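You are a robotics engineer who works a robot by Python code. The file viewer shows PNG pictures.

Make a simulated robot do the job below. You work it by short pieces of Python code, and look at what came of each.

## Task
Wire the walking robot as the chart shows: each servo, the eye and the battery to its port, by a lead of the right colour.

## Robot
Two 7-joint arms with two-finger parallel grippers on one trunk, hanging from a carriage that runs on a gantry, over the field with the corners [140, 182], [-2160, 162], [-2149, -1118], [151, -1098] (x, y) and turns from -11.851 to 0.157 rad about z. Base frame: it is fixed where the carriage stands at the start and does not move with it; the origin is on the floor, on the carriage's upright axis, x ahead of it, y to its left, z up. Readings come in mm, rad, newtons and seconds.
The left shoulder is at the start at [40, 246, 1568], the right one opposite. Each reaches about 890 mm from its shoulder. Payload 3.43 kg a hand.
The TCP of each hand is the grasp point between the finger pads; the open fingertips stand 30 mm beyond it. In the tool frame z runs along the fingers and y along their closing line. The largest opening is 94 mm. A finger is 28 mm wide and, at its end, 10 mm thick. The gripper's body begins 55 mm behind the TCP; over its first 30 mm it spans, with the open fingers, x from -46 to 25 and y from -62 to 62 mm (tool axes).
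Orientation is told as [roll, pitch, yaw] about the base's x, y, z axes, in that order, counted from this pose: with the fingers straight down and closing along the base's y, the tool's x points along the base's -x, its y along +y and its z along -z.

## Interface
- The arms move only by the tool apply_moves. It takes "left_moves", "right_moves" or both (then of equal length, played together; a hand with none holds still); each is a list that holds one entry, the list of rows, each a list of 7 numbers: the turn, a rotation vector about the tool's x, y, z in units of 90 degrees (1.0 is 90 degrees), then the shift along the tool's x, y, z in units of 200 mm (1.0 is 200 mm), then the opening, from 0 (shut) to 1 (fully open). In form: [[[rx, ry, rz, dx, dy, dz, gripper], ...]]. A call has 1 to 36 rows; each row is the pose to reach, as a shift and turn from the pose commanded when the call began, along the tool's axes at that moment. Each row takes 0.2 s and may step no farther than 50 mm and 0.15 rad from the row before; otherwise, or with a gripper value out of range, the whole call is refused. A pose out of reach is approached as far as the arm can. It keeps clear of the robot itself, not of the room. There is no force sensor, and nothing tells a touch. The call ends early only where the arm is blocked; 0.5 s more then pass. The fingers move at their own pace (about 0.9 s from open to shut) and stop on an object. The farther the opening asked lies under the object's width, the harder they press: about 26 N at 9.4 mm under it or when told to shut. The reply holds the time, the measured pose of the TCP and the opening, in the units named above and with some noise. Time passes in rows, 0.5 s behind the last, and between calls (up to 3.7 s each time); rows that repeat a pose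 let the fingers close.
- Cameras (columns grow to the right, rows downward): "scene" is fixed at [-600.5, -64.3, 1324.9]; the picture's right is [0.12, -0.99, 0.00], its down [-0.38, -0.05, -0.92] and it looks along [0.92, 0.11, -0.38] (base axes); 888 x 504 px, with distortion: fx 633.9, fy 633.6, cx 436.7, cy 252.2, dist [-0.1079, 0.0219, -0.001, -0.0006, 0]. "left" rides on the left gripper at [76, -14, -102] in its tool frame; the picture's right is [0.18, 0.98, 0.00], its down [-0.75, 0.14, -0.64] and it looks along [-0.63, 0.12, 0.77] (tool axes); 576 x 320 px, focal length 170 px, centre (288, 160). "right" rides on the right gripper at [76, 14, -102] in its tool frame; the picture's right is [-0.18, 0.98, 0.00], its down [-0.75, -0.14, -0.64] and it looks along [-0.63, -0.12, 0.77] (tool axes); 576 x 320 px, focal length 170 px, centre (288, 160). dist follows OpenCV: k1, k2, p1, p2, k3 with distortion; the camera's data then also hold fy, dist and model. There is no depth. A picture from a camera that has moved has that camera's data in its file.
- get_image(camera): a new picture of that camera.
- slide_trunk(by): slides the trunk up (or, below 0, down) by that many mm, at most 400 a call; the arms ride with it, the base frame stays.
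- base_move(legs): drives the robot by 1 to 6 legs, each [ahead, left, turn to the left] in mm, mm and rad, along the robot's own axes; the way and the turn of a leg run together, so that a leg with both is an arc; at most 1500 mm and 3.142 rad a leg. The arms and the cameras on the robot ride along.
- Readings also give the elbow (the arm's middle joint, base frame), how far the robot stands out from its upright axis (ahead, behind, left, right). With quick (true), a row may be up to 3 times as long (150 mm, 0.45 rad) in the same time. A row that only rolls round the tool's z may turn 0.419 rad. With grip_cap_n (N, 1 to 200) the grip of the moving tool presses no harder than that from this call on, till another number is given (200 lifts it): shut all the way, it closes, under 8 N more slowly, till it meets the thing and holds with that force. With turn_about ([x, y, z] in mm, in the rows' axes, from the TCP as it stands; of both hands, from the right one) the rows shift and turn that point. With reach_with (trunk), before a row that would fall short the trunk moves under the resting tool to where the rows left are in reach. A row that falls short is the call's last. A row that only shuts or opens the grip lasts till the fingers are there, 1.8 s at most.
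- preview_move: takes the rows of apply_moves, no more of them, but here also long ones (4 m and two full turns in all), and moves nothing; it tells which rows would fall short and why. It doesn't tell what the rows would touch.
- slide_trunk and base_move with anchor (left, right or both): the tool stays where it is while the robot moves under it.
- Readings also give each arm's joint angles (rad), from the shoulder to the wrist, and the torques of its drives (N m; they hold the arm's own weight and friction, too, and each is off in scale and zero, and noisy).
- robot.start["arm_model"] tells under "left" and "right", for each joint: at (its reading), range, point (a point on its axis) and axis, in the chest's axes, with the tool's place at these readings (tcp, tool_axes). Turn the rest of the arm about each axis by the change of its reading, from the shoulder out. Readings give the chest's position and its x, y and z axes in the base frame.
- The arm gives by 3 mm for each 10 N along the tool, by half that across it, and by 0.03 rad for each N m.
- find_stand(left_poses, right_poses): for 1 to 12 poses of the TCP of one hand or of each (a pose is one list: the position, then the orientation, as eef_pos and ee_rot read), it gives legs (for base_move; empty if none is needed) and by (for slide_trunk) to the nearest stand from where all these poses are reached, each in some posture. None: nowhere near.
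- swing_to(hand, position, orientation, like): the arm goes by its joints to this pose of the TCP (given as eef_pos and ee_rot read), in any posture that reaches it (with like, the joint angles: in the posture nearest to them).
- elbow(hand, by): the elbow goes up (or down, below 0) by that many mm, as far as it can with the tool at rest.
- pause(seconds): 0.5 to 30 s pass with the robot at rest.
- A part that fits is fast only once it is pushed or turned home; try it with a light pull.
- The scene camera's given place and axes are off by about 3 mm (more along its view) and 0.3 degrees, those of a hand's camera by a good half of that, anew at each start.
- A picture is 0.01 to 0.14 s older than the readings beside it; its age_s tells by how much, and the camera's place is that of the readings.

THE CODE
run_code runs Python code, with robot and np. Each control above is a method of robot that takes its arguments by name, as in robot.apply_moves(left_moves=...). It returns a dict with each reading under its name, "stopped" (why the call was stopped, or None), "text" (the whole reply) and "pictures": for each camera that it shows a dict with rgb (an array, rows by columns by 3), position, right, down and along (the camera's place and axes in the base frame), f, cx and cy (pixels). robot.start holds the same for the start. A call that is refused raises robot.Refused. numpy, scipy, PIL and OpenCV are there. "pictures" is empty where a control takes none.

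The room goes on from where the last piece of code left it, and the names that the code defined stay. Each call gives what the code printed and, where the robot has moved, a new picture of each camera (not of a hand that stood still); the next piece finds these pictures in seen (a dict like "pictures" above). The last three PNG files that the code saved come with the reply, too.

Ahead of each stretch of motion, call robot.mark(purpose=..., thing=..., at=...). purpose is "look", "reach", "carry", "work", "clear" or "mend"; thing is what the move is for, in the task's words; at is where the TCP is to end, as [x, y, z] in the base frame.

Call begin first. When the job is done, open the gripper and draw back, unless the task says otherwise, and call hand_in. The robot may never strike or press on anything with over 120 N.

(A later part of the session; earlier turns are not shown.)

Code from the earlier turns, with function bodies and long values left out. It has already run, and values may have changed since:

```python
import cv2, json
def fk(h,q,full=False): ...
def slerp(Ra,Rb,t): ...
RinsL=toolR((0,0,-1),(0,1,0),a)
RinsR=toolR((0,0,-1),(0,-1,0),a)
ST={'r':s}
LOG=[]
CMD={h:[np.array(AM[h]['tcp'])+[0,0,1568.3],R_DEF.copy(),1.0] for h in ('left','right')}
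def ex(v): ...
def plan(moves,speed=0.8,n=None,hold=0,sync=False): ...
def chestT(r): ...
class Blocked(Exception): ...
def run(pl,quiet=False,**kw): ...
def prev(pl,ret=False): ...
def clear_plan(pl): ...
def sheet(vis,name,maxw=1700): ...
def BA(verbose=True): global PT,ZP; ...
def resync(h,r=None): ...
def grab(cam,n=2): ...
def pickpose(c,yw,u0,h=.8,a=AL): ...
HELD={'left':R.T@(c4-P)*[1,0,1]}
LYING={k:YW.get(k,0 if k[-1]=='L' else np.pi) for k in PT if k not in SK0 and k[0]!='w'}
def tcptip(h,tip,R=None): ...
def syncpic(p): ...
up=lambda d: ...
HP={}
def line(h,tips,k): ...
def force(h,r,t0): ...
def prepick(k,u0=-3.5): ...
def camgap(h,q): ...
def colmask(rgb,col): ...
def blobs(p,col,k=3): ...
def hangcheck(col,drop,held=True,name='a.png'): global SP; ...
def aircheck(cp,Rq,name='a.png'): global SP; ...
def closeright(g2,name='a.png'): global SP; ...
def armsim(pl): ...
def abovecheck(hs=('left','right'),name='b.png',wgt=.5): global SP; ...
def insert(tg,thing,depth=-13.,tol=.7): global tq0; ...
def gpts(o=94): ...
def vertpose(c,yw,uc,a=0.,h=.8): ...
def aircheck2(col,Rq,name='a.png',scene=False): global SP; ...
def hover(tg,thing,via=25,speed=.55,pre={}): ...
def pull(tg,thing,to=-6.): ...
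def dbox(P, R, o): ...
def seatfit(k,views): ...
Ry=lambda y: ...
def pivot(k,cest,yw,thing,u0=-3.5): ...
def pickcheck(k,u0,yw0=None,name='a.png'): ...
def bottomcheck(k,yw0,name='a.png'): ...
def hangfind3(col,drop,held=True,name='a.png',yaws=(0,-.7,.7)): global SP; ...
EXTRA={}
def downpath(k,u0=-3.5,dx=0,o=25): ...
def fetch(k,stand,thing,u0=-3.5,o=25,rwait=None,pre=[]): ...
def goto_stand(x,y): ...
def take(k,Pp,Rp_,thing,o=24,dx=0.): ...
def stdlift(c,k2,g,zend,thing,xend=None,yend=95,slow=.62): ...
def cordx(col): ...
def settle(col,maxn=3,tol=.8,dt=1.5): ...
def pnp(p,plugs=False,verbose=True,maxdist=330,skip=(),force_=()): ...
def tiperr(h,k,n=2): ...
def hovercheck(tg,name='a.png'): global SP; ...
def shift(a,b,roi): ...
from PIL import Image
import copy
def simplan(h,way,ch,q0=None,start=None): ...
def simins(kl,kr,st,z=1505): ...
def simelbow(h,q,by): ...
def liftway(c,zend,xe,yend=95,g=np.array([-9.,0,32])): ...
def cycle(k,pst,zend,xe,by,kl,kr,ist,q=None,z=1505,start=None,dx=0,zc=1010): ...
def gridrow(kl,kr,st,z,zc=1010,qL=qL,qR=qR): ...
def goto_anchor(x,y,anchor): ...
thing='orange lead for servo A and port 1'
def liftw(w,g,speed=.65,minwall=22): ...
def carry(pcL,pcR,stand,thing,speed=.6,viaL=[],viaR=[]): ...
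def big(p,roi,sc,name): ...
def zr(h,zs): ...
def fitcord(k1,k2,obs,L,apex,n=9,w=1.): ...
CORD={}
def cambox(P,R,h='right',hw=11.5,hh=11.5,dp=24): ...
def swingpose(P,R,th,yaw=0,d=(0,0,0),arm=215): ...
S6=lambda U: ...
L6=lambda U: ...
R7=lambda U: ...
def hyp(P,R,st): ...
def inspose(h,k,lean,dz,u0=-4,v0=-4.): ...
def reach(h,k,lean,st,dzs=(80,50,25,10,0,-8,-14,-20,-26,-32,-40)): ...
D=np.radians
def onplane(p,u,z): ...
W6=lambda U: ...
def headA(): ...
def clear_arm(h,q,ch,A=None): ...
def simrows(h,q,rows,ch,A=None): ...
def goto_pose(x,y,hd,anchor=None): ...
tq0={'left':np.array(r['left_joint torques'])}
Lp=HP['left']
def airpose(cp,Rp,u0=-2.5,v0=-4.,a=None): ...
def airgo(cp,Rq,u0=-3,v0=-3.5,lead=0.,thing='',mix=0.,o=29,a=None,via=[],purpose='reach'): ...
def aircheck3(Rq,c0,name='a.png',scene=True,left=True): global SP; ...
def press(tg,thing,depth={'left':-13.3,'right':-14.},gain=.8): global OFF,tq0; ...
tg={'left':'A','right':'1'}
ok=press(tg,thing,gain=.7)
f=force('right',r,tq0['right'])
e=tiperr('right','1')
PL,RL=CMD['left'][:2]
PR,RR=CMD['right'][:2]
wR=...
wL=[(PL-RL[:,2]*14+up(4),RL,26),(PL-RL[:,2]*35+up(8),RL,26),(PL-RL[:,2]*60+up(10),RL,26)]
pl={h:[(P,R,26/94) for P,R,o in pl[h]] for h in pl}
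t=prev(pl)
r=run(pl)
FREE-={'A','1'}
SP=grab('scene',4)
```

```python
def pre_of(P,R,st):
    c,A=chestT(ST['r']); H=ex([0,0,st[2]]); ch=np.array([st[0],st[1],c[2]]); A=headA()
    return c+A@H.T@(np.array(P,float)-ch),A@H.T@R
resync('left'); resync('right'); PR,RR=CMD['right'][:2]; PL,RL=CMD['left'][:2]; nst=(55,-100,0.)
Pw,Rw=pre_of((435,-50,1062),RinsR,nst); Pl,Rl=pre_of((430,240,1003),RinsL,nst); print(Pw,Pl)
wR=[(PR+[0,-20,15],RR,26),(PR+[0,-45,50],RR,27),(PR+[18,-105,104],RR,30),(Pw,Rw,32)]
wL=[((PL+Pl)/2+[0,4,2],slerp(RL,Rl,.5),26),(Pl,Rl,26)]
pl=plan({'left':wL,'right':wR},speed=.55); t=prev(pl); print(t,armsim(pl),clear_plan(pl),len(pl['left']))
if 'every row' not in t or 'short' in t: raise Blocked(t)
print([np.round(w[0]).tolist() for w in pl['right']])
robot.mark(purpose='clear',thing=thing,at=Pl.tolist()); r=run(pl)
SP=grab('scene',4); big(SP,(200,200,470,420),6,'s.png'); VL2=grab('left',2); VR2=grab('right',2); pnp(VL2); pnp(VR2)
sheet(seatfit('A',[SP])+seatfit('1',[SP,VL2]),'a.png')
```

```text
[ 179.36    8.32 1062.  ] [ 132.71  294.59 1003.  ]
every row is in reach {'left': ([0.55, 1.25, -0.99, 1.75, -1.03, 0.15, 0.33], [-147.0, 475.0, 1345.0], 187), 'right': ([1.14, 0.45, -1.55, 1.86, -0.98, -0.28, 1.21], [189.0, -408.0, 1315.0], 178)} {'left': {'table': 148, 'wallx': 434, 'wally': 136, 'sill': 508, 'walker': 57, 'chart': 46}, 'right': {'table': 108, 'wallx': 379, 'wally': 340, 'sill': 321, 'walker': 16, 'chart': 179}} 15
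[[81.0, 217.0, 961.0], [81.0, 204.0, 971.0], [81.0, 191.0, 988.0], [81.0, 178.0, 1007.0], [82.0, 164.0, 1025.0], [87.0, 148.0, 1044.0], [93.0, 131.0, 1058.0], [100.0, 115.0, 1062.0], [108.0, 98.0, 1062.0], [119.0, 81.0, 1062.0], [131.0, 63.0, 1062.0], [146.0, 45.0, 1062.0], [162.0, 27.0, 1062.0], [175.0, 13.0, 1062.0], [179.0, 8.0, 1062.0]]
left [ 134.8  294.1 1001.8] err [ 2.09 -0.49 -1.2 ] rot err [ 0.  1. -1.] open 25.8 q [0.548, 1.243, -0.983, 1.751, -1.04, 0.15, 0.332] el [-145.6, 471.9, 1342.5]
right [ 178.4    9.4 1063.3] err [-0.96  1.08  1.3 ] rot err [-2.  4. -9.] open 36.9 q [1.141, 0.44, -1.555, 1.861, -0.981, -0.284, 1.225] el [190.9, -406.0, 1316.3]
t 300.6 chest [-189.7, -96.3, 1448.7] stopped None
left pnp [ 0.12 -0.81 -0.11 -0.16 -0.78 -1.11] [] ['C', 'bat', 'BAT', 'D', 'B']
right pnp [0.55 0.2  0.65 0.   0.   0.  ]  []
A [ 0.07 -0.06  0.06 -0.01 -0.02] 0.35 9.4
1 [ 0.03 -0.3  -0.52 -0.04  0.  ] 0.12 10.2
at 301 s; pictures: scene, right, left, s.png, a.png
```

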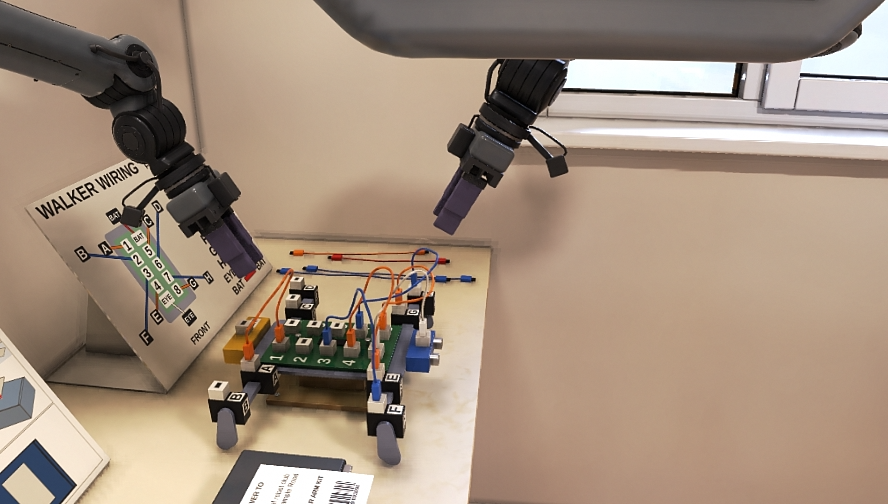

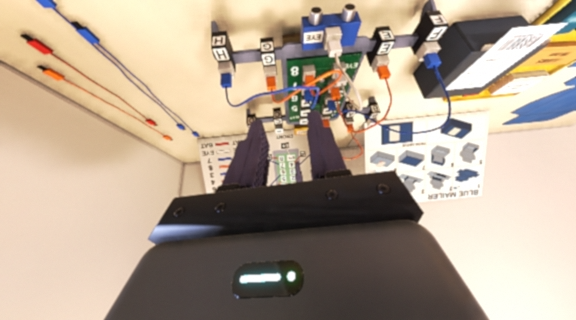

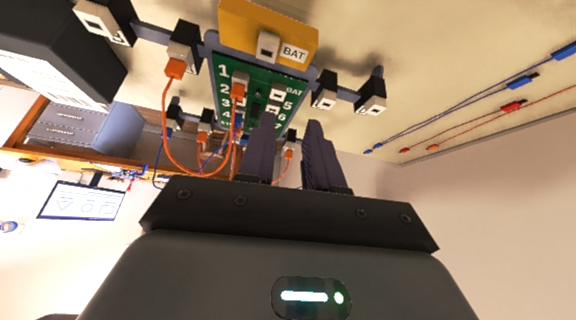

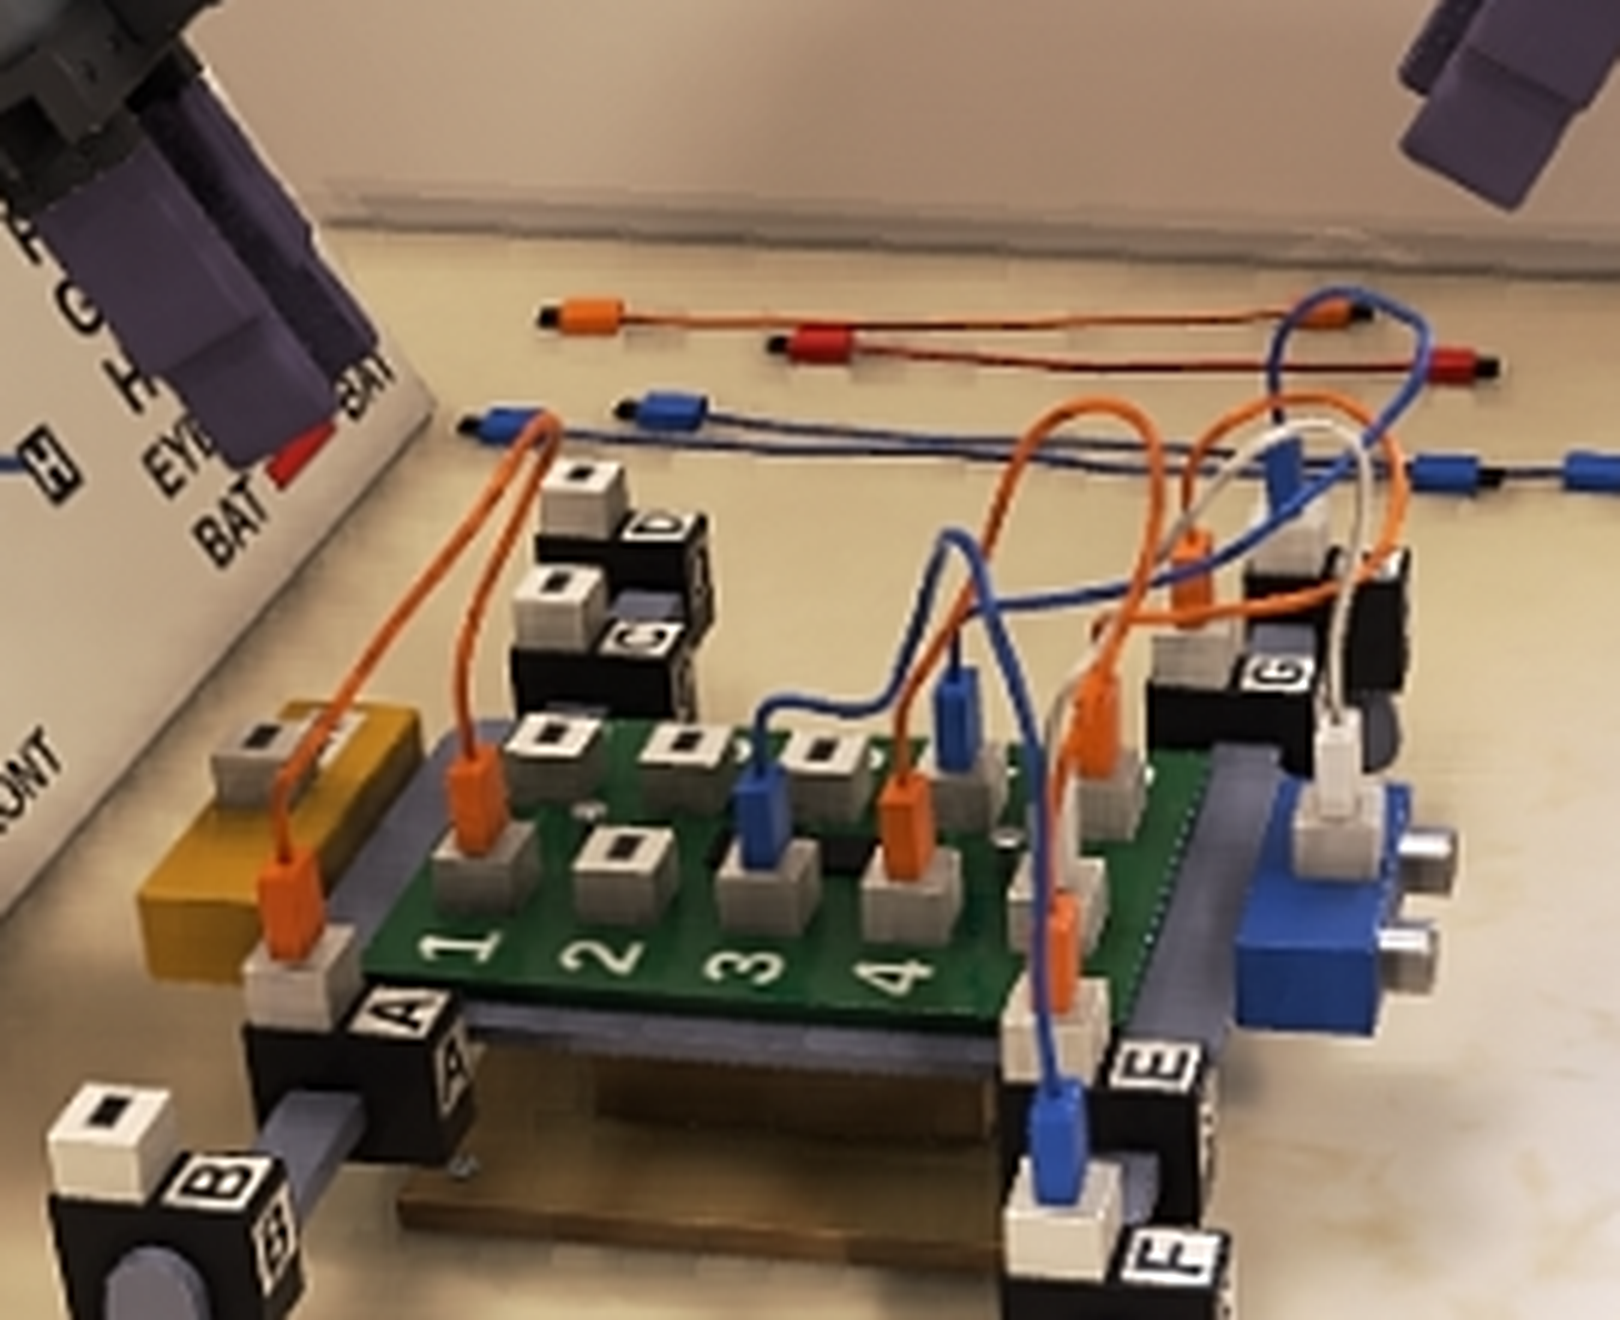

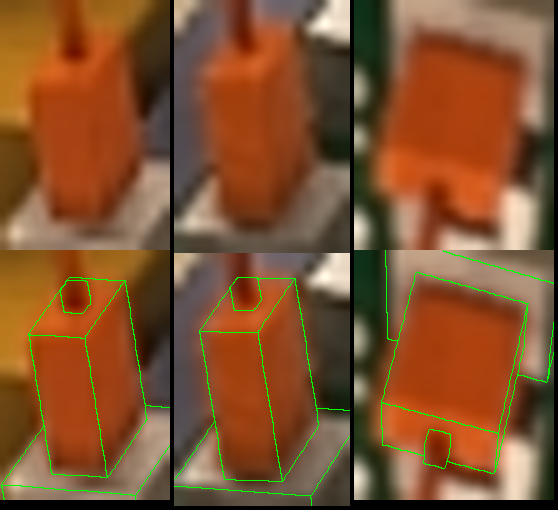

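```python
big(VR2,(210,20,410,170),8,'r.png'); big(VL2,(140,40,320,190),8,'l.png'); SPc=SP; TOP=Lp
```

```text
at 301 s; pictures: r.png, l.png
```

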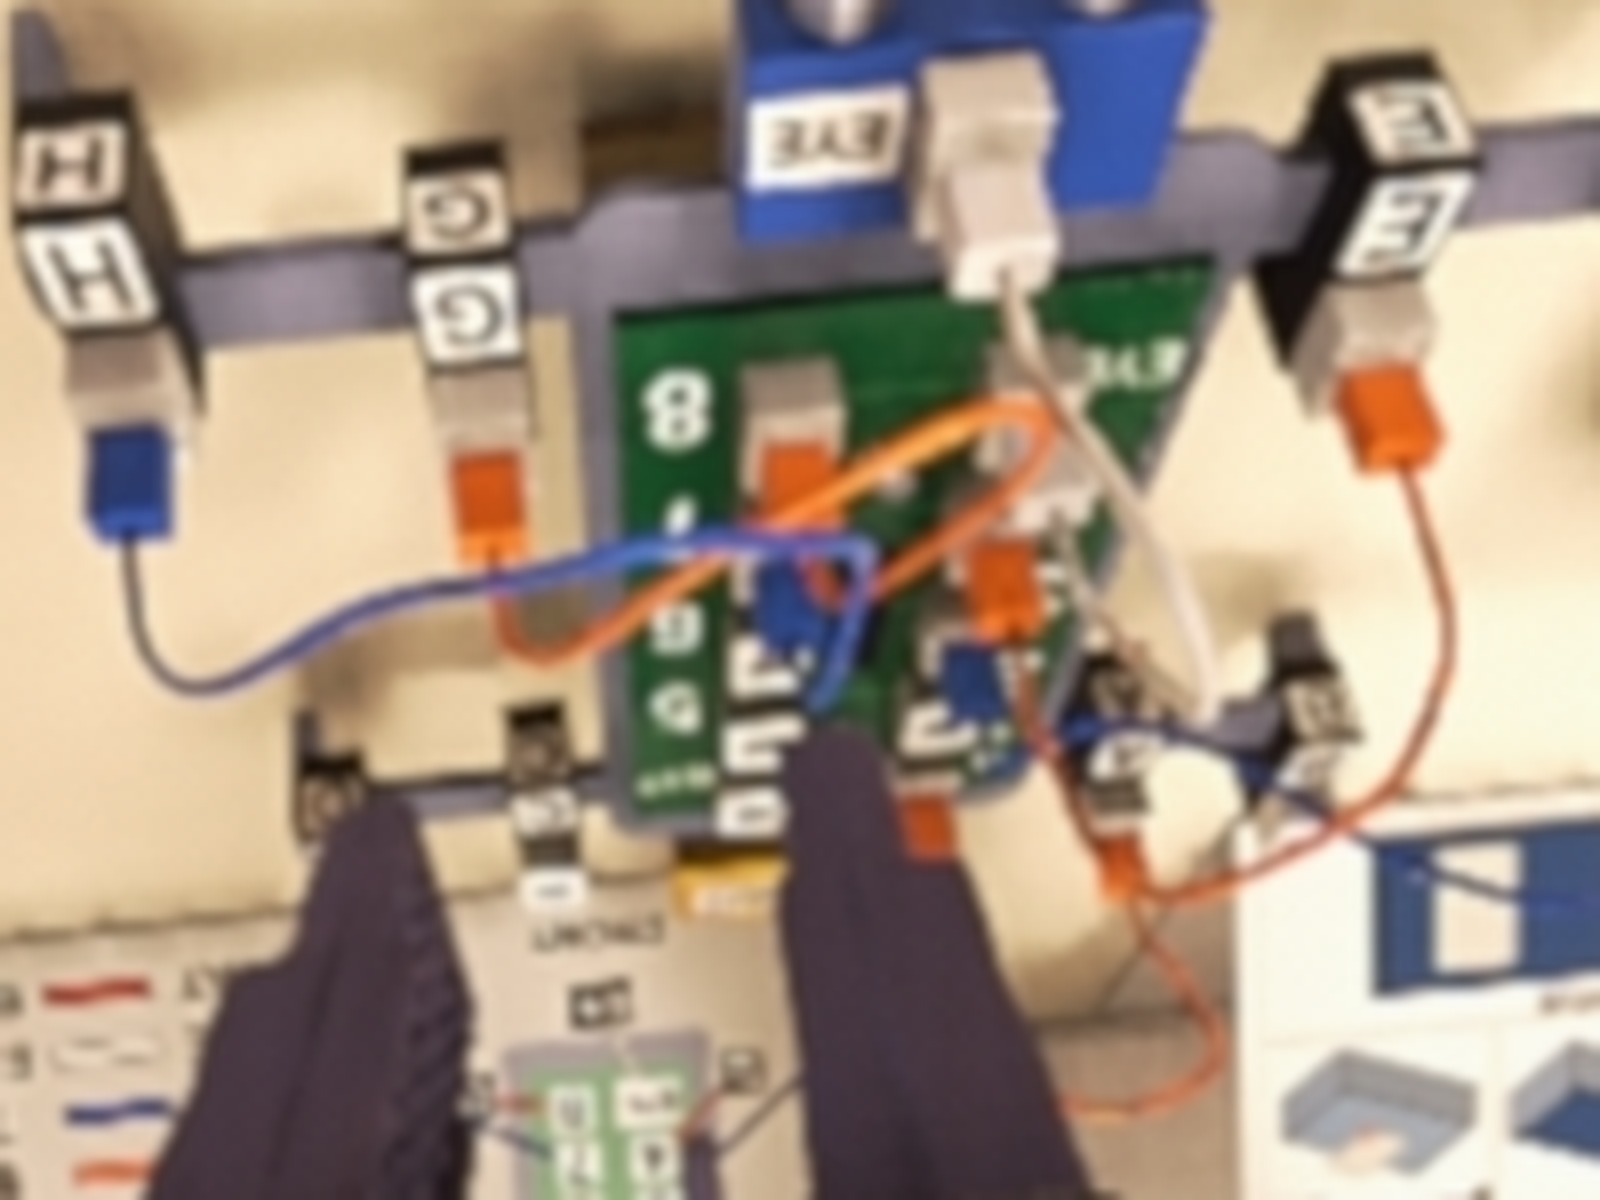

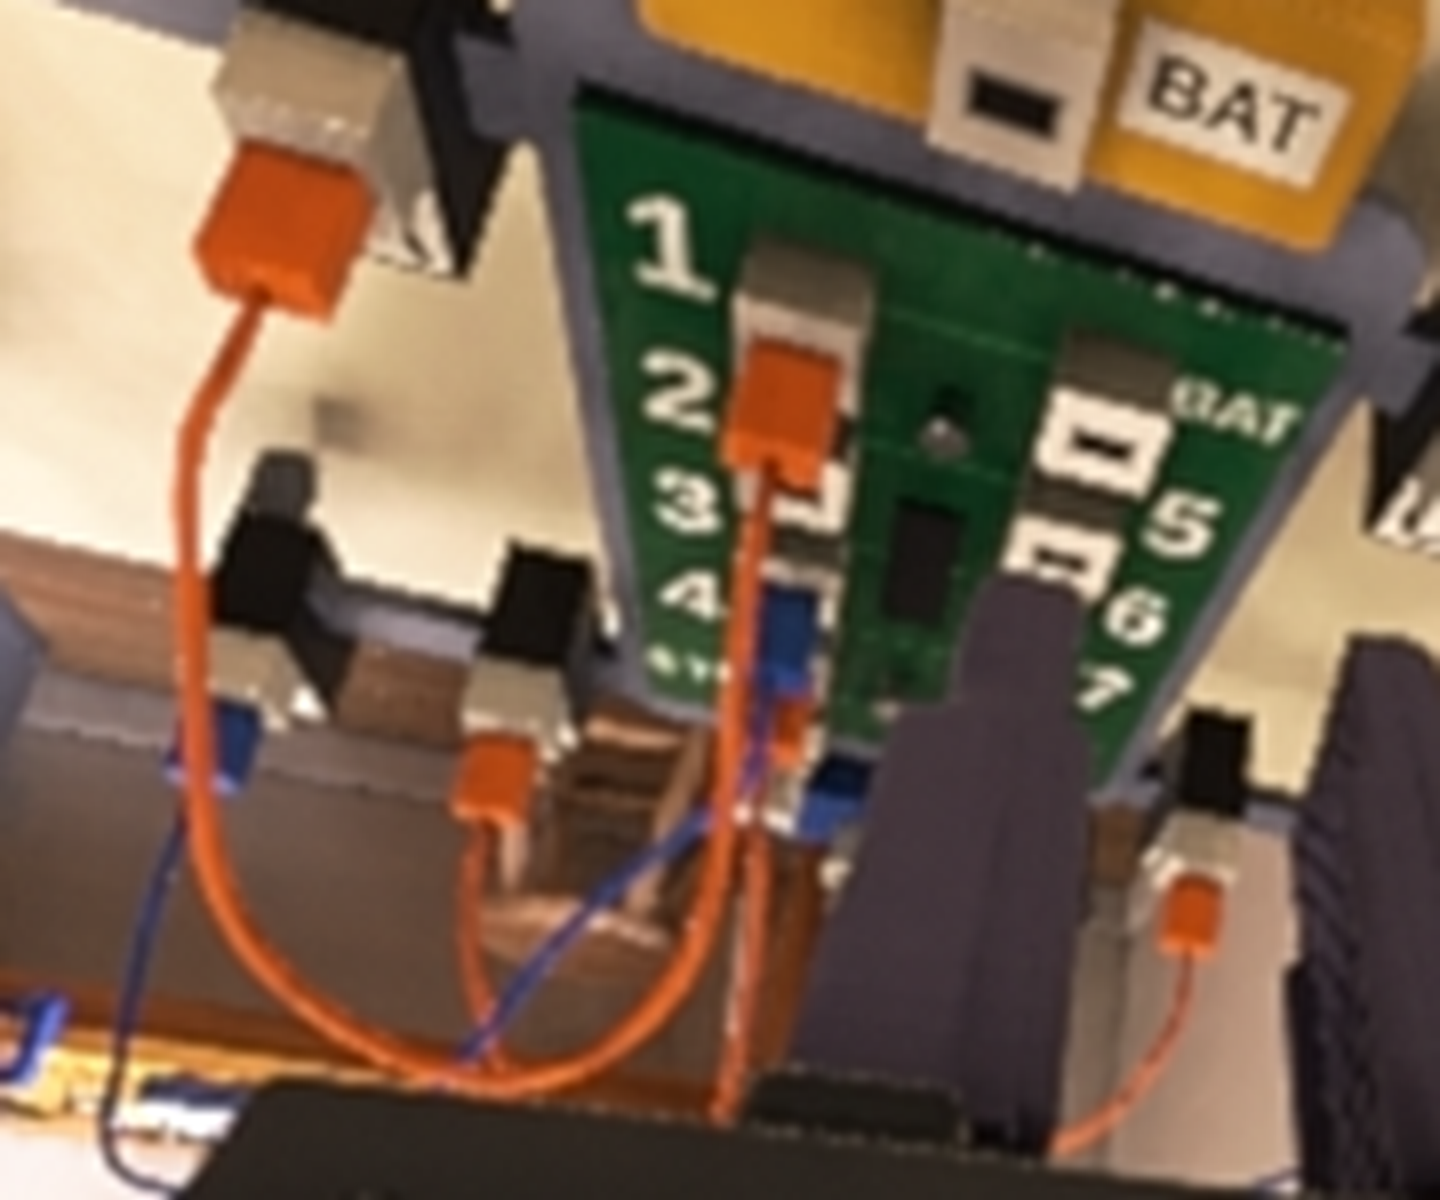

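```python
R8=lambda U:np.array(U,float)/8+[210,20]-.5
L8=lambda U:np.array(U,float)/8+[140,40]-.5
T9=lambda U:np.array(U,float)/9+[260,20]-.5
CORD['A']=fitcord('A','1',[(SPc,S6([(283,830),(288,780),(330,715),(390,630),(450,545),(500,470),(530,430),(548,417),(555,435),(530,480),(495,550),(468,640),(463,710)])),(VL2,L8([(230,350),(192,430),(187,560),(195,750),(215,890),(290,1000),(400,1065),(520,1085),(620,1040),(695,940),(725,800),(745,620)])),(VR2,R8([(1160,940),(1205,1010),(1215,1060),(1170,1100),(1090,1112)]))],228,(50,205,1015))
CORD['W']=fitcord('EYE','eye',[(SPc,S6([(1055,720),(1080,675),(1130,605),(1180,525),(1230,460),(1290,425),(1340,428),(1362,460),(1362,530),(1345,620),(1335,700)])),(VR2,R8([(1020,330),(1080,430),(1150,540),(1200,640),(1208,710),(1150,670),(1090,590)])),(TOP,T9([(205,700),(198,770),(215,830),(250,780),(275,640)]))],188,(95,53,1000))
CORD['G']=fitcord('8','G',[(SPc,S6([(1098,660),(1098,628),(1130,615),(1220,612),(1310,600),(1375,565),(1402,500),(1385,435),(1340,403),(1290,398),(1230,420),(1195,460),(1188,510)])),(VR2,R8([(820,585),(860,600),(930,550),(1010,480),(1045,425),(1010,408),(930,440),(830,490),(720,555),(620,620),(540,660),(500,610)])),(TOP,T9([(370,550),(310,600),(280,690),(310,760),(380,798),(470,780),(560,710),(620,630)]))],228,(135,30,975),w=.5)
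CORD['H']=fitcord('7','H',[(SPc,S6([(957,650),(962,615),(1010,605),(1100,595),(1180,575),(1260,530),(1330,475),(1390,410),(1422,360),(1420,325),(1380,300),(1340,292),(1295,310),(1275,350),(1278,410)])),(VR2,R8([(820,700),(850,630),(868,555),(800,545),(680,542),(560,570),(400,600),(280,660),(200,690),(145,650),(128,570)])),(TOP,T9([(420,440),(395,540),(378,640),(390,740),(440,825),(530,858),(620,845),(715,808)]))],278,(180,40,990),w=.5)
def handboxes(P,R,o,h='right'):
    B=[((0,s*(o/2+5),16),(14,5,14)) for s in (-1,1)]+[((0,s*(o/2+9),-26),(15,9,28)) for s in (-1,1)]+[((0,0,-80),(25,62,25)),((-34,0,-78),(12,20,18)),((0,0,-125),(36,36,20))]
    out=[np.array([P+R@(np.array(c)+np.array(hs)*[a,b,d]) for a in (-1,1) for b in (-1,1) for d in (-1,1)]) for c,hs in B]
    cb=cambox(P,R,h); out.append(cb); s=14 if h=='right' else -14
    out.append(np.array([P+R@(np.array(e)+[0,b*8,d*3]) for e in ((33,0,-130),(80,s,-118)) for b in (-1,1) for d in (-1,1)])); return out
from scipy.spatial import ConvexHull
def drawplan(hands,name,extra={}):
    sc=2.6; W,H=int(400*sc),int(400*sc); cols={'A':(255,120,0),'E':(255,120,0),'G':(255,120,0),'F':(30,60,255),'H':(30,60,255),'W':(130,130,130),'R':(220,0,0),'B':(30,60,255),'C':(255,120,0),'D':(30,60,255)}
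    a=np.full((H,W,3),255,np.uint8); b=np.full((H,int(W*.8),3),255,np.uint8)
    fa=lambda X:np.c_[(X[:,0]+90)*sc,(370-X[:,1])*sc].astype(np.int32); fb=lambda X:np.c_[(300-X[:,1])*sc,(1170-X[:,2])*sc].astype(np.int32)
    for im,f in ((a,fa),(b,fb)):
        for P,R,o,h in hands:
            for bx in handboxes(P,R,o,h):
                U=f(bx); cv2.polylines(im,[U[ConvexHull(U).vertices]],True,(0,150,0),1)
        for k,C in {**CORD,**extra}.items(): cv2.polylines(im,[f(C)],False,cols[k],2)
    for k,C in {**CORD,**extra}.items():
        for i in range(20,150,20): cv2.putText(a,'%d'%(C[i,2]-900),tuple(fa(C[i:i+1])[0].tolist()),0,.42,(0,0,0),1)
    for k in ['1','2','3','4','5','6','7','8','BAT','EYE','eye','bat',*'ABCDEFGH']:
        u=fa(PT[k][None])[0]; cv2.rectangle(a,(int(u[0]-6.5*sc),int(u[1]-3.6*sc)),(int(u[0]+6.5*sc),int(u[1]+3.6*sc)),(0,0,0),1); cv2.putText(a,k,(int(u[0]+20),int(u[1]+5)),0,.5,(150,0,150),1)
    Image.fromarray(np.hstack([a,b])).save(name)
drawplan([(*inspose('right','BAT',D(61),-8.2,-3.5,-3),13,'right')],'a.png'); drawplan([(*inspose('right','2',D(61),-8.2,-4,-4),13,'right')],'b.png'); drawplan([(*inspose('right','6',D(61),-8.2,-4,-4),13,'right')],'c.png')
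for k in 'AWGH': print(k,CORD[k][::16].round().tolist())
```

```text
rms 0.37
rms 0.36
rms 0.52
rms 1.54
A [[23.0, 244.0, 929.0], [19.0, 240.0, 950.0], [22.0, 226.0, 969.0], [24.0, 213.0, 988.0], [36.0, 202.0, 1004.0], [57.0, 198.0, 1011.0], [77.0, 199.0, 1003.0], [85.0, 211.0, 984.0], [85.0, 221.0, 964.0], [83.0, 227.0, 942.0]]
W [[83.0, 99.0, 921.0], [81.0, 97.0, 940.0], [83.0, 87.0, 957.0], [85.0, 77.0, 974.0], [85.0, 67.0, 991.0], [90.0, 54.0, 1004.0], [98.0, 37.0, 1002.0], [102.0, 35.0, 983.0], [106.0, 36.0, 964.0], [106.0, 42.0, 946.0]]
G [[131.0, 99.0, 921.0], [128.0, 96.0, 942.0], [115.0, 78.0, 946.0], [109.0, 58.0, 955.0], [111.0, 36.0, 962.0], [132.0, 30.0, 973.0], [154.0, 39.0, 977.0], [172.0, 55.0, 976.0], [177.0, 75.0, 968.0], [188.0, 87.0, 950.0]]
H [[131.0, 131.0, 921.0], [123.0, 113.0, 947.0], [134.0, 78.0, 950.0], [136.0, 50.0, 973.0], [149.0, 60.0, 1000.0], [160.0, 32.0, 1007.0], [164.0, 36.0, 979.0], [197.0, 36.0, 985.0], [225.0, 55.0, 978.0], [247.0, 71.0, 960.0]]
at 301 s; pictures: a.png, b.png, c.png
```

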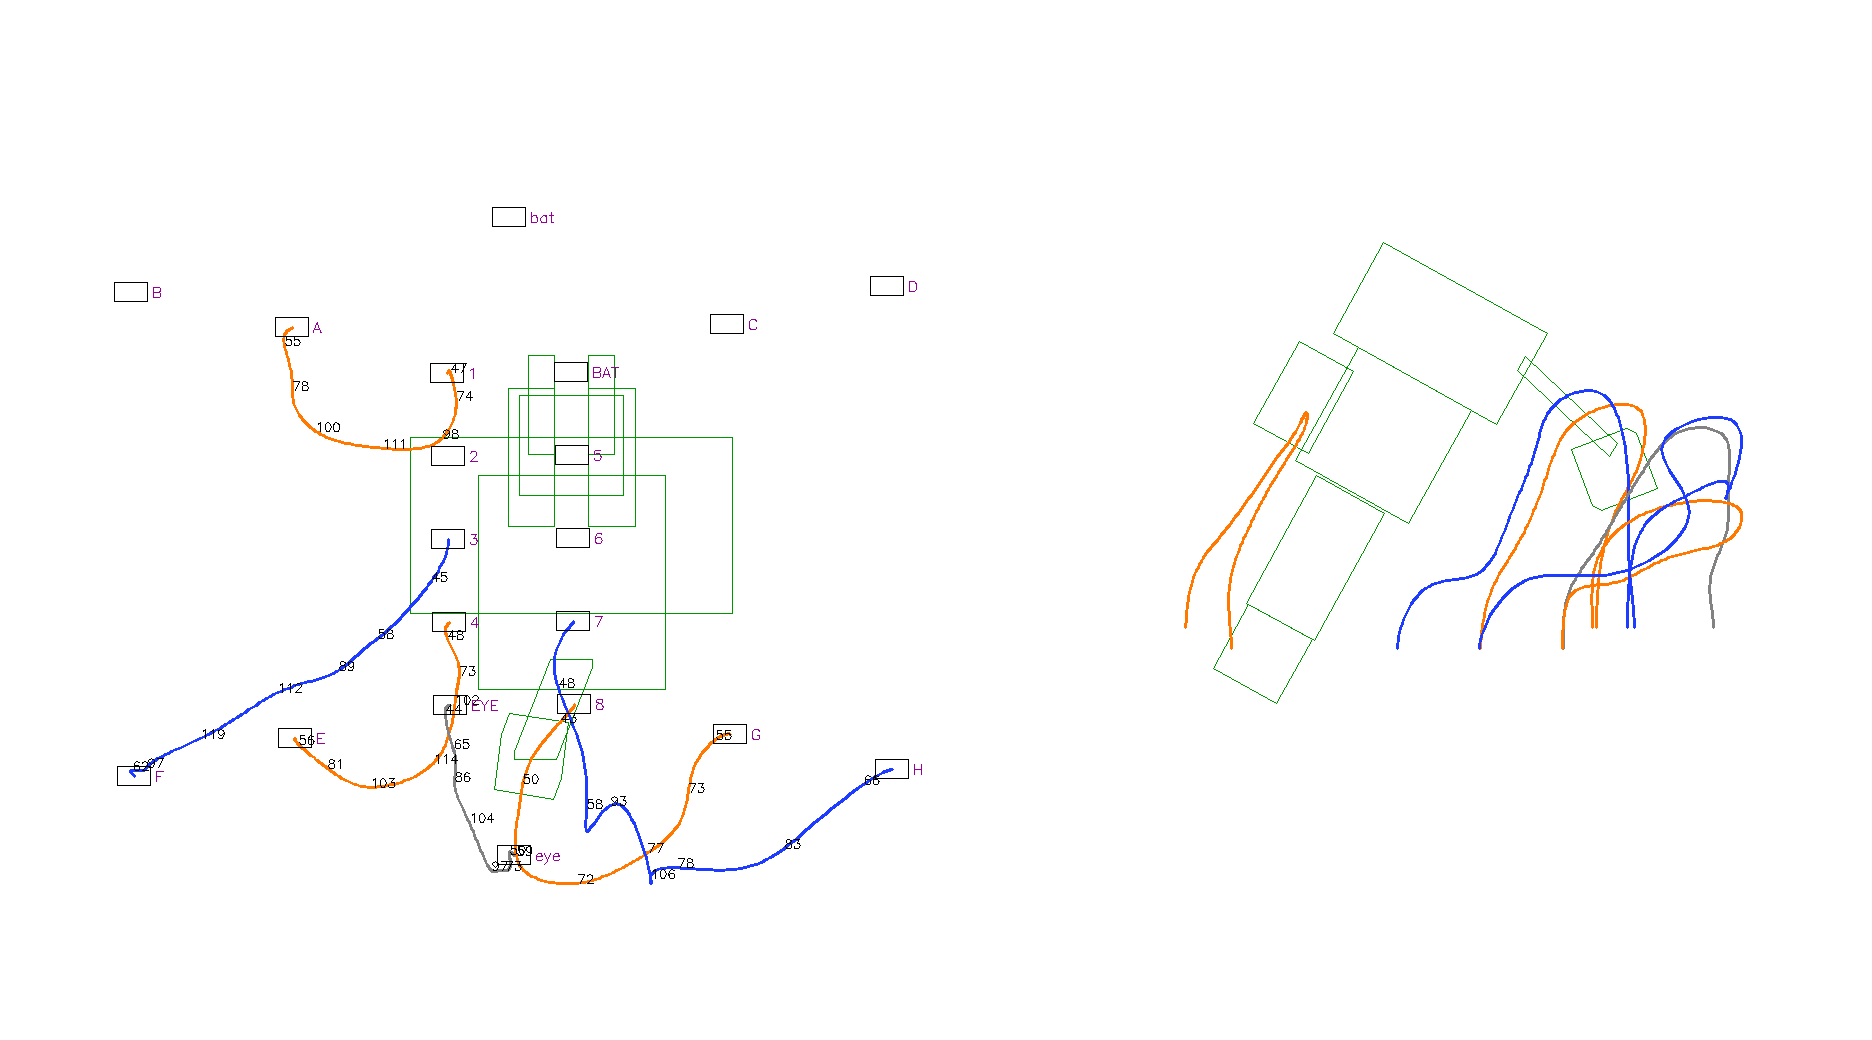

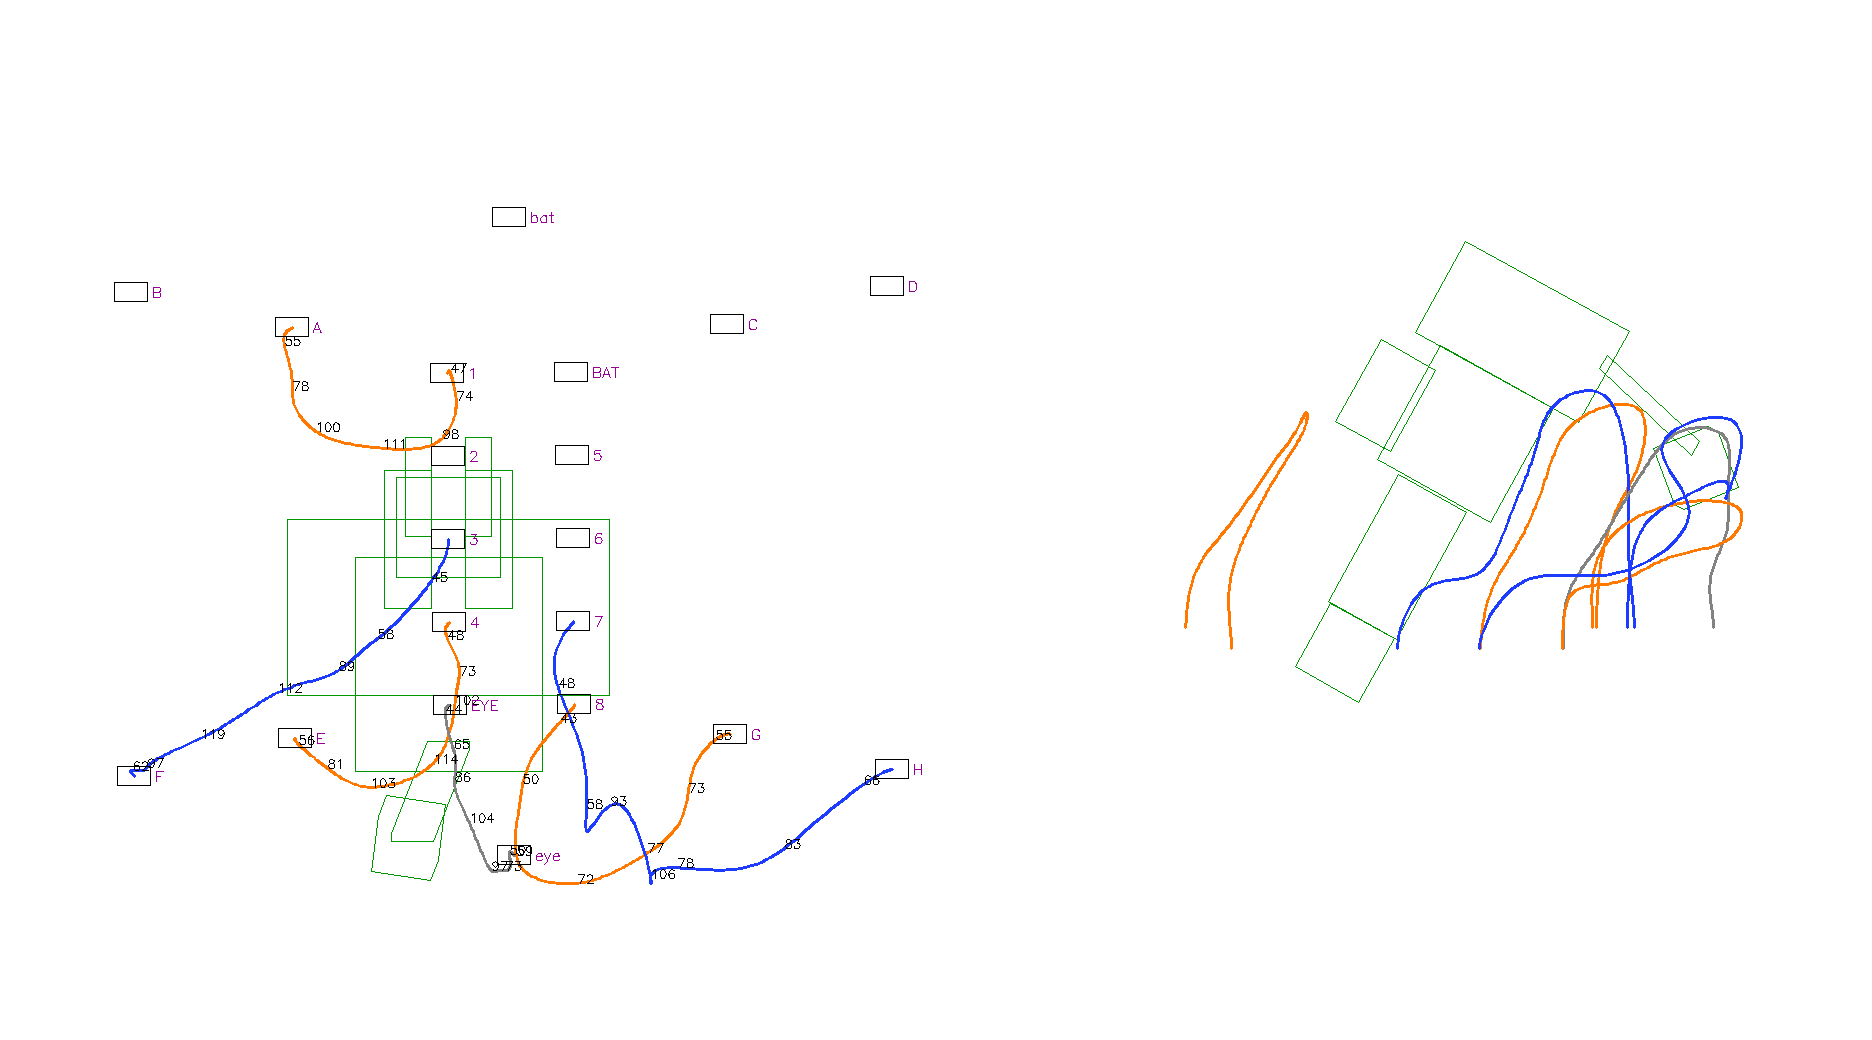

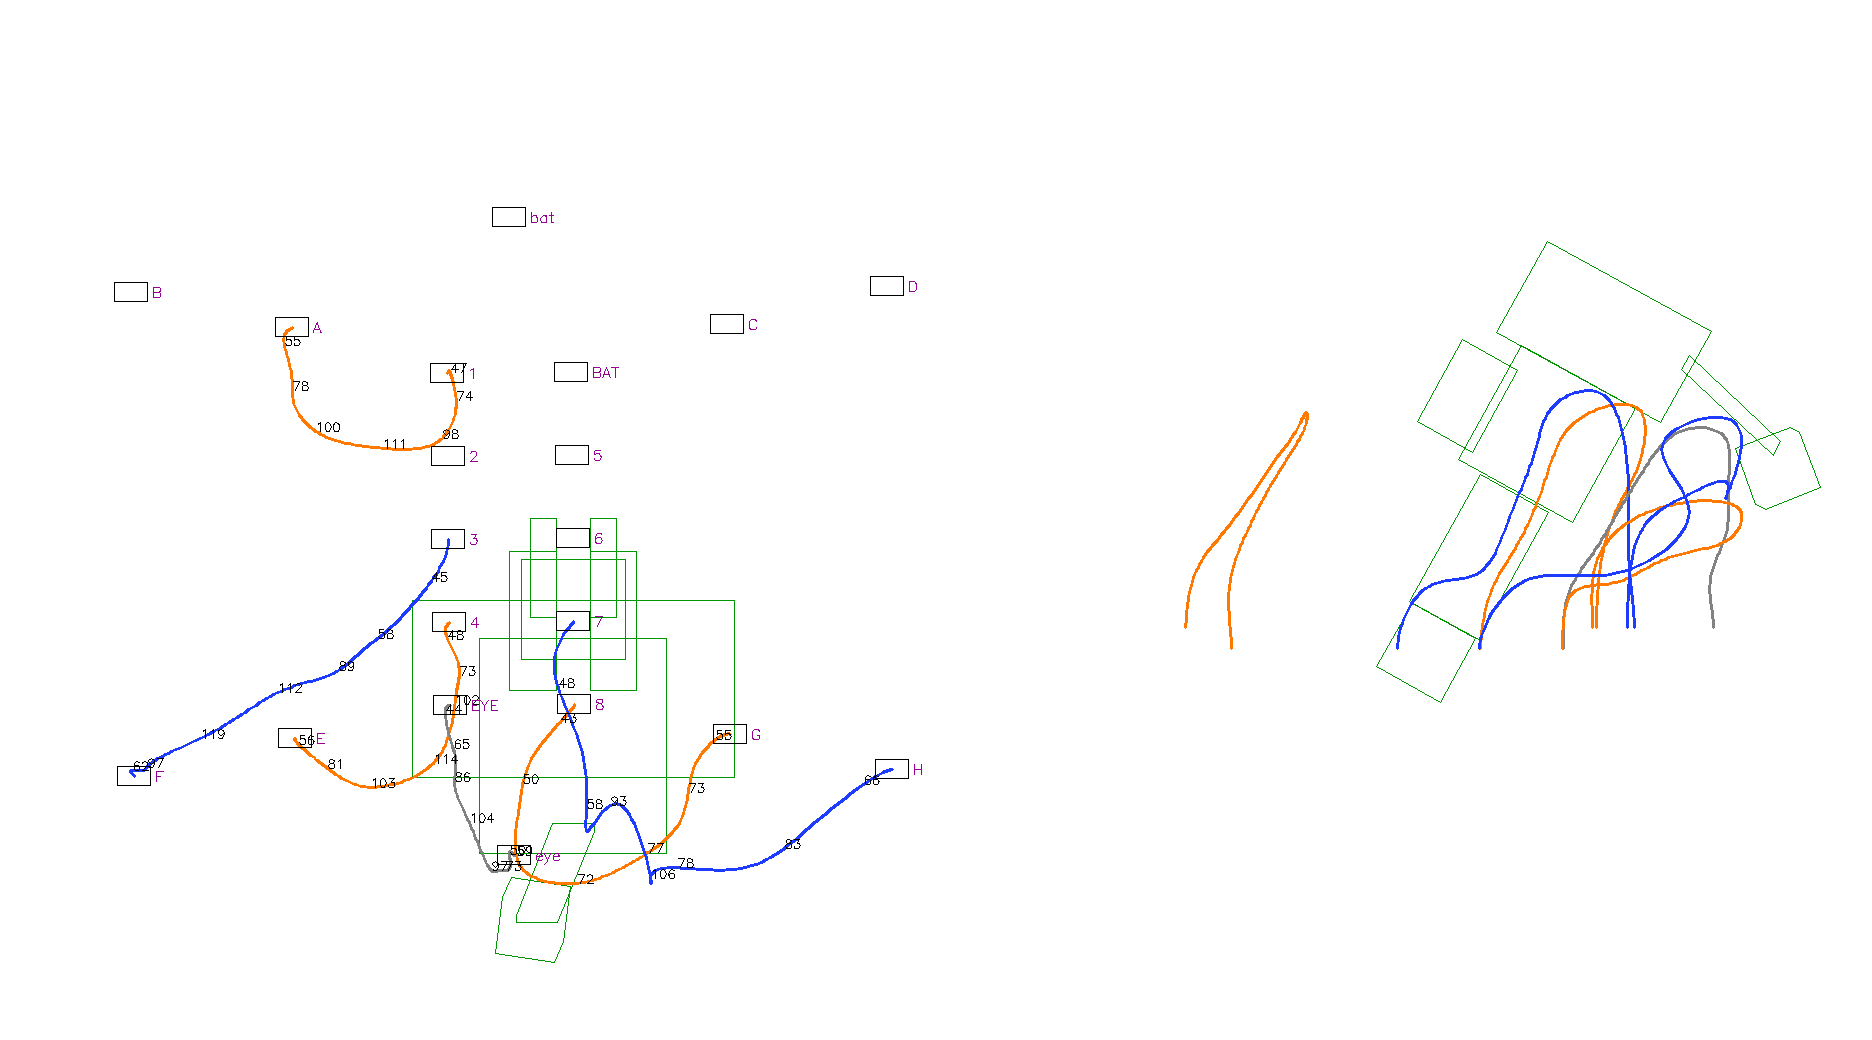

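```python
for r_,c_ in LOG:
    if r_['left_eef_pos'][0]>380 and r_['left_eef_pos'][2]<900 and r_['stands out'][0]>0:
        q=np.array(r_['left_joint angles']); pts=fk('left',q,True)[2]+r_['chest position']
        print(r_['t'],round(r_['stands out'][0]+r_['robot x, y, heading'][0]),pts[4:,0].round(),round(r_['left_eef_pos'][0]),round(r_['right_eef_pos'][0]))
def simseq(h,way,st,q0,start):
    sv=copy.deepcopy(CMD[h]); CMD[h][0]=np.array(start[0],float); CMD[h][1]=start[1]
    try: pl=plan({h:way},speed=.75)
    finally: CMD[h]=sv
    qs,cl,w,pts=simrows(h,q0,pl[h],np.array([st[0],st[1],st[3]]),ex([0,0,st[2]]))
    hc=clear_plan(pl)[h]
    return qs[-1],dict(q=qs[-1].round(2).tolist(),gap=round(min(camgap(h,q) for q in qs)),err=round(float(w),2),cl={k:round(v) for k,v in cl.items() if v<70},hand={k:round(v) for k,v in hc.items() if v<40})
def downpath2(k,u0=-3.5,dx=(-90,-45),yw=(-.2,-.2),o=25,yf=0.):
    Pf,Rf=pickpose(PT[k],LYING[k]+yf,u0); R=slerp(Rf,RinsL,.07); P=Pf+[0,-5,38]; y=PT[k][1]
    return [((P[0]+dx[0],min(y-50,255),965),ex([0,0,yw[0]])@slerp(Rf,RinsL,.85),o+3),((P[0]+dx[1],min(y-32,305),920),ex([0,0,yw[1]])@slerp(Rf,RinsL,.45),o),(P,R,o)]
q0=np.array(ST['r']['left_joint angles'])
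for k in ('redL','o1L'):
  for st in [(40,-100,0,1449),(55,-100,0,1449),(70,-100,0,1449),(55,-140,0,1449),(30,-100,-.1,1449),(100,-100,.145,1449)]:
    for yf in (0,-.08):
        c=np.array([st[0],st[1],1449.]); cc,A=chestT(ST['r']); H=ex([0,0,st[2]])@headA().T; start=(c+H@(CMD['left'][0]-cc),H@CMD['left'][1])
        way=downpath2(k,yw=(0,0),yf=yf)+[(*pickpose(PT[k],yf,-3.5),24)]
        print(k,st,yf,simseq('left',way,st,q0,start)[1])
```

```text
15.1 448 [345. 381. 381.] 381 379
16.4 448 [349. 385. 384.] 382 379
17.2 448 [350. 386. 385.] 382 379
178.0 529 [472. 424. 424.] 424 422
179.7 506 [456. 426. 426.] 425 422
180.7 506 [455. 426. 425.] 425 422
232.0 607 [545. 504. 504.] 504 440
233.9 592 [536. 508. 507.] 504 440
234.7 592 [536. 508. 507.] 504 440
redL (40, -100, 0, 1449) 0 {'q': [0.81, -0.03, -1.44, 0.09, -0.79, -1.22, -0.02], 'gap': 115, 'err': 0.0, 'cl': {'table': 55, 'wallx': 11, 'wally': 57, 'sill': 63}, 'hand': {'table': 1, 'wallx': 35}}
redL (40, -100, 0, 1449) -0.08 {'q': [0.81, -0.05, -1.67, 0.08, -0.97, -1.06, 0.18], 'gap': 129, 'err': 0.0, 'cl': {'table': 55, 'wallx': 21, 'wally': 56}, 'hand': {'table': 1}}
redL (55, -100, 0, 1449) 0 {'q': [0.81, -0.05, -1.56, 0.07, -0.96, -1.13, 0.17], 'gap': 124, 'err': 0.0, 'cl': {'table': 55, 'wallx': 13, 'wally': 56, 'sill': 52}, 'hand': {'table': 1, 'wallx': 35}}
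redL (55, -100, 0, 1449) -0.08 {'q': [0.81, -0.08, -1.86, 0.06, -1.12, -0.91, 0.37], 'gap': 142, 'err': 0.0, 'cl': {'table': 55, 'wallx': 24, 'wally': 56, 'sill': 58}, 'hand': {'table': 1}}
redL (70, -100, 0, 1449) 0 {'q': [0.81, -0.06, -1.7, 0.07, -1.12, -1.02, 0.36], 'gap': 135, 'err': 0.0, 'cl': {'table': 55, 'wallx': 14, 'wally': 55, 'sill': 46}, 'hand': {'table': 1, 'wallx': 35}}
redL (70, -100, 0, 1449) -0.08 {'q': [0.79, -0.13, -2.18, 0.06, -1.25, -0.63, 0.59], 'gap': 150, 'err': 0.0, 'cl': {'table': 55, 'wallx': 25, 'wally': 55, 'sill': 51}, 'hand': {'table': 1}}
redL (55, -140, 0, 1449) 0 {'q': [0.82, 0.01, -1.66, 0.08, -1.0, -1.02, 0.22], 'gap': 132, 'err': 0.0, 'cl': {'table': 55, 'wallx': 6}, 'hand': {'table': 1, 'wallx': 35}}
redL (55, -140, 0, 1449) -0.08 {'q': [0.84, 0.08, -1.84, 0.28, -1.16, -0.95, 0.44], 'gap': 141, 'err': 0.0, 'cl': {'table': 55, 'wallx': 16}, 'hand': {'table': 1}}
redL (30, -100, -0.1, 1449) 0 {'q': [0.81, 0.03, -1.5, 0.07, -0.96, -1.12, 0.17], 'gap': 125, 'err': 0.0, 'cl': {'table': 55, 'wallx': 12, 'sill': 55}, 'hand': {'table': 1, 'wallx': 35}}
redL (30, -100, -0.1, 1449) -0.08 {'q': [0.81, -0.01, -1.81, 0.06, -1.12, -0.89, 0.37], 'gap': 143, 'err': 0.0, 'cl': {'table': 55, 'wallx': 22, 'wally': 69, 'sill': 60}, 'hand': {'table': 1}}
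redL (100, -100, 0.145, 1449) 0 {'q': [0.8, -0.16, -1.72, 0.08, -1.06, -1.09, 0.28], 'gap': 129, 'err': 0.0, 'cl': {'table': 55, 'wallx': 15, 'wally': 44, 'sill': 48}, 'hand': {'table': 1, 'wallx': 35}}
redL (100, -100, 0.145, 1449) -0.08 {'q': [0.78, -0.21, -2.1, 0.06, -1.2, -0.79, 0.49], 'gap': 149, 'err': 0.0, 'cl': {'table': 55, 'wallx': 25, 'wally': 44, 'sill': 53}, 'hand': {'table': 1}}
o1L (40, -100, 0, 1449) 0 {'q': [0.8, 0.12, -1.43, 0.13, -0.62, -1.15, -0.22], 'gap': 120, 'err': 0.0, 'cl': {'table': 55, 'wallx': 5, 'wally': 57}, 'hand': {'table': 1, 'wallx': 20}}
o1L (40, -100, 0, 1449) -0.08 {'q': [0.82, 0.19, -1.59, 0.28, -0.82, -1.1, 0.01], 'gap': 124, 'err': 0.0, 'cl': {'table': 55, 'wallx': 18, 'wally': 57}, 'hand': {'table': 1, 'wallx': 25}}
o1L (55, -100, 0, 1449) 0 {'q': [0.81, 0.15, -1.53, 0.2, -0.84, -1.11, 0.02], 'gap': 124, 'err': 0.0, 'cl': {'table': 55, 'wallx': 0, 'wally': 56}, 'hand': {'table': 1, 'wallx': 20}}
o1L (55, -100, 0, 1449) -0.08 {'q': [0.81, 0.25, -1.6, 0.42, -0.94, -1.14, 0.14], 'gap': 123, 'err': 0.0, 'cl': {'table': 55, 'wallx': 14, 'wally': 56}, 'hand': {'table': 1, 'wallx': 25}}
o1L (70, -100, 0, 1449) 0 {'q': [0.81, 0.21, -1.56, 0.33, -0.99, -1.13, 0.2], 'gap': 125, 'err': 0.0, 'cl': {'table': 55, 'wallx': -5, 'wally': 55}, 'hand': {'table': 1, 'wallx': 20}}
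o1L (70, -100, 0, 1449) -0.08 {'q': [0.8, 0.3, -1.59, 0.52, -1.02, -1.18, 0.24], 'gap': 122, 'err': 0.0, 'cl': {'table': 55, 'wallx': 9, 'wally': 55}, 'hand': {'table': 1, 'wallx': 25}}
o1L (55, -140, 0, 1449) 0 {'q': [0.81, 0.23, -1.53, 0.24, -0.78, -1.09, -0.04], 'gap': 125, 'err': 0.0, 'cl': {'table': 55, 'wallx': 8}, 'hand': {'table': 1, 'wallx': 20}}
o1L (55, -140, 0, 1449) -0.08 {'q': [0.8, 0.33, -1.58, 0.46, -0.85, -1.13, 0.05], 'gap': 122, 'err': 0.0, 'cl': {'table': 55, 'wallx': 23}, 'hand': {'table': 1, 'wallx': 25}}
o1L (30, -100, -0.1, 1449) 0 {'q': [0.8, 0.22, -1.47, 0.19, -0.83, -1.1, 0.01], 'gap': 125, 'err': 0.0, 'cl': {'table': 55, 'wallx': 0}, 'hand': {'table': 1, 'wallx': 20}}
o1L (30, -100, -0.1, 1449) -0.08 {'q': [0.8, 0.32, -1.54, 0.41, -0.93, -1.12, 0.14], 'gap': 124, 'err': 0.0, 'cl': {'table': 55, 'wallx': 14, 'wally': 69}, 'hand': {'table': 1, 'wallx': 25}}
o1L (100, -100, 0.145, 1449) 0 {'q': [0.82, 0.08, -1.64, 0.29, -0.93, -1.14, 0.13], 'gap': 123, 'err': 0.0, 'cl': {'table': 55, 'wallx': -3, 'wally': 45}, 'hand': {'table': 1, 'wallx': 20}}
o1L (100, -100, 0.145, 1449) -0.08 {'q': [0.83, 0.18, -1.68, 0.49, -0.98, -1.18, 0.2], 'gap': 121, 'err': 0.0, 'cl': {'table': 55, 'wallx': 11, 'wally': 44}, 'hand': {'table': 1, 'wallx': 25}}
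at 301 s; pictures: none, as the robot has not moved
```

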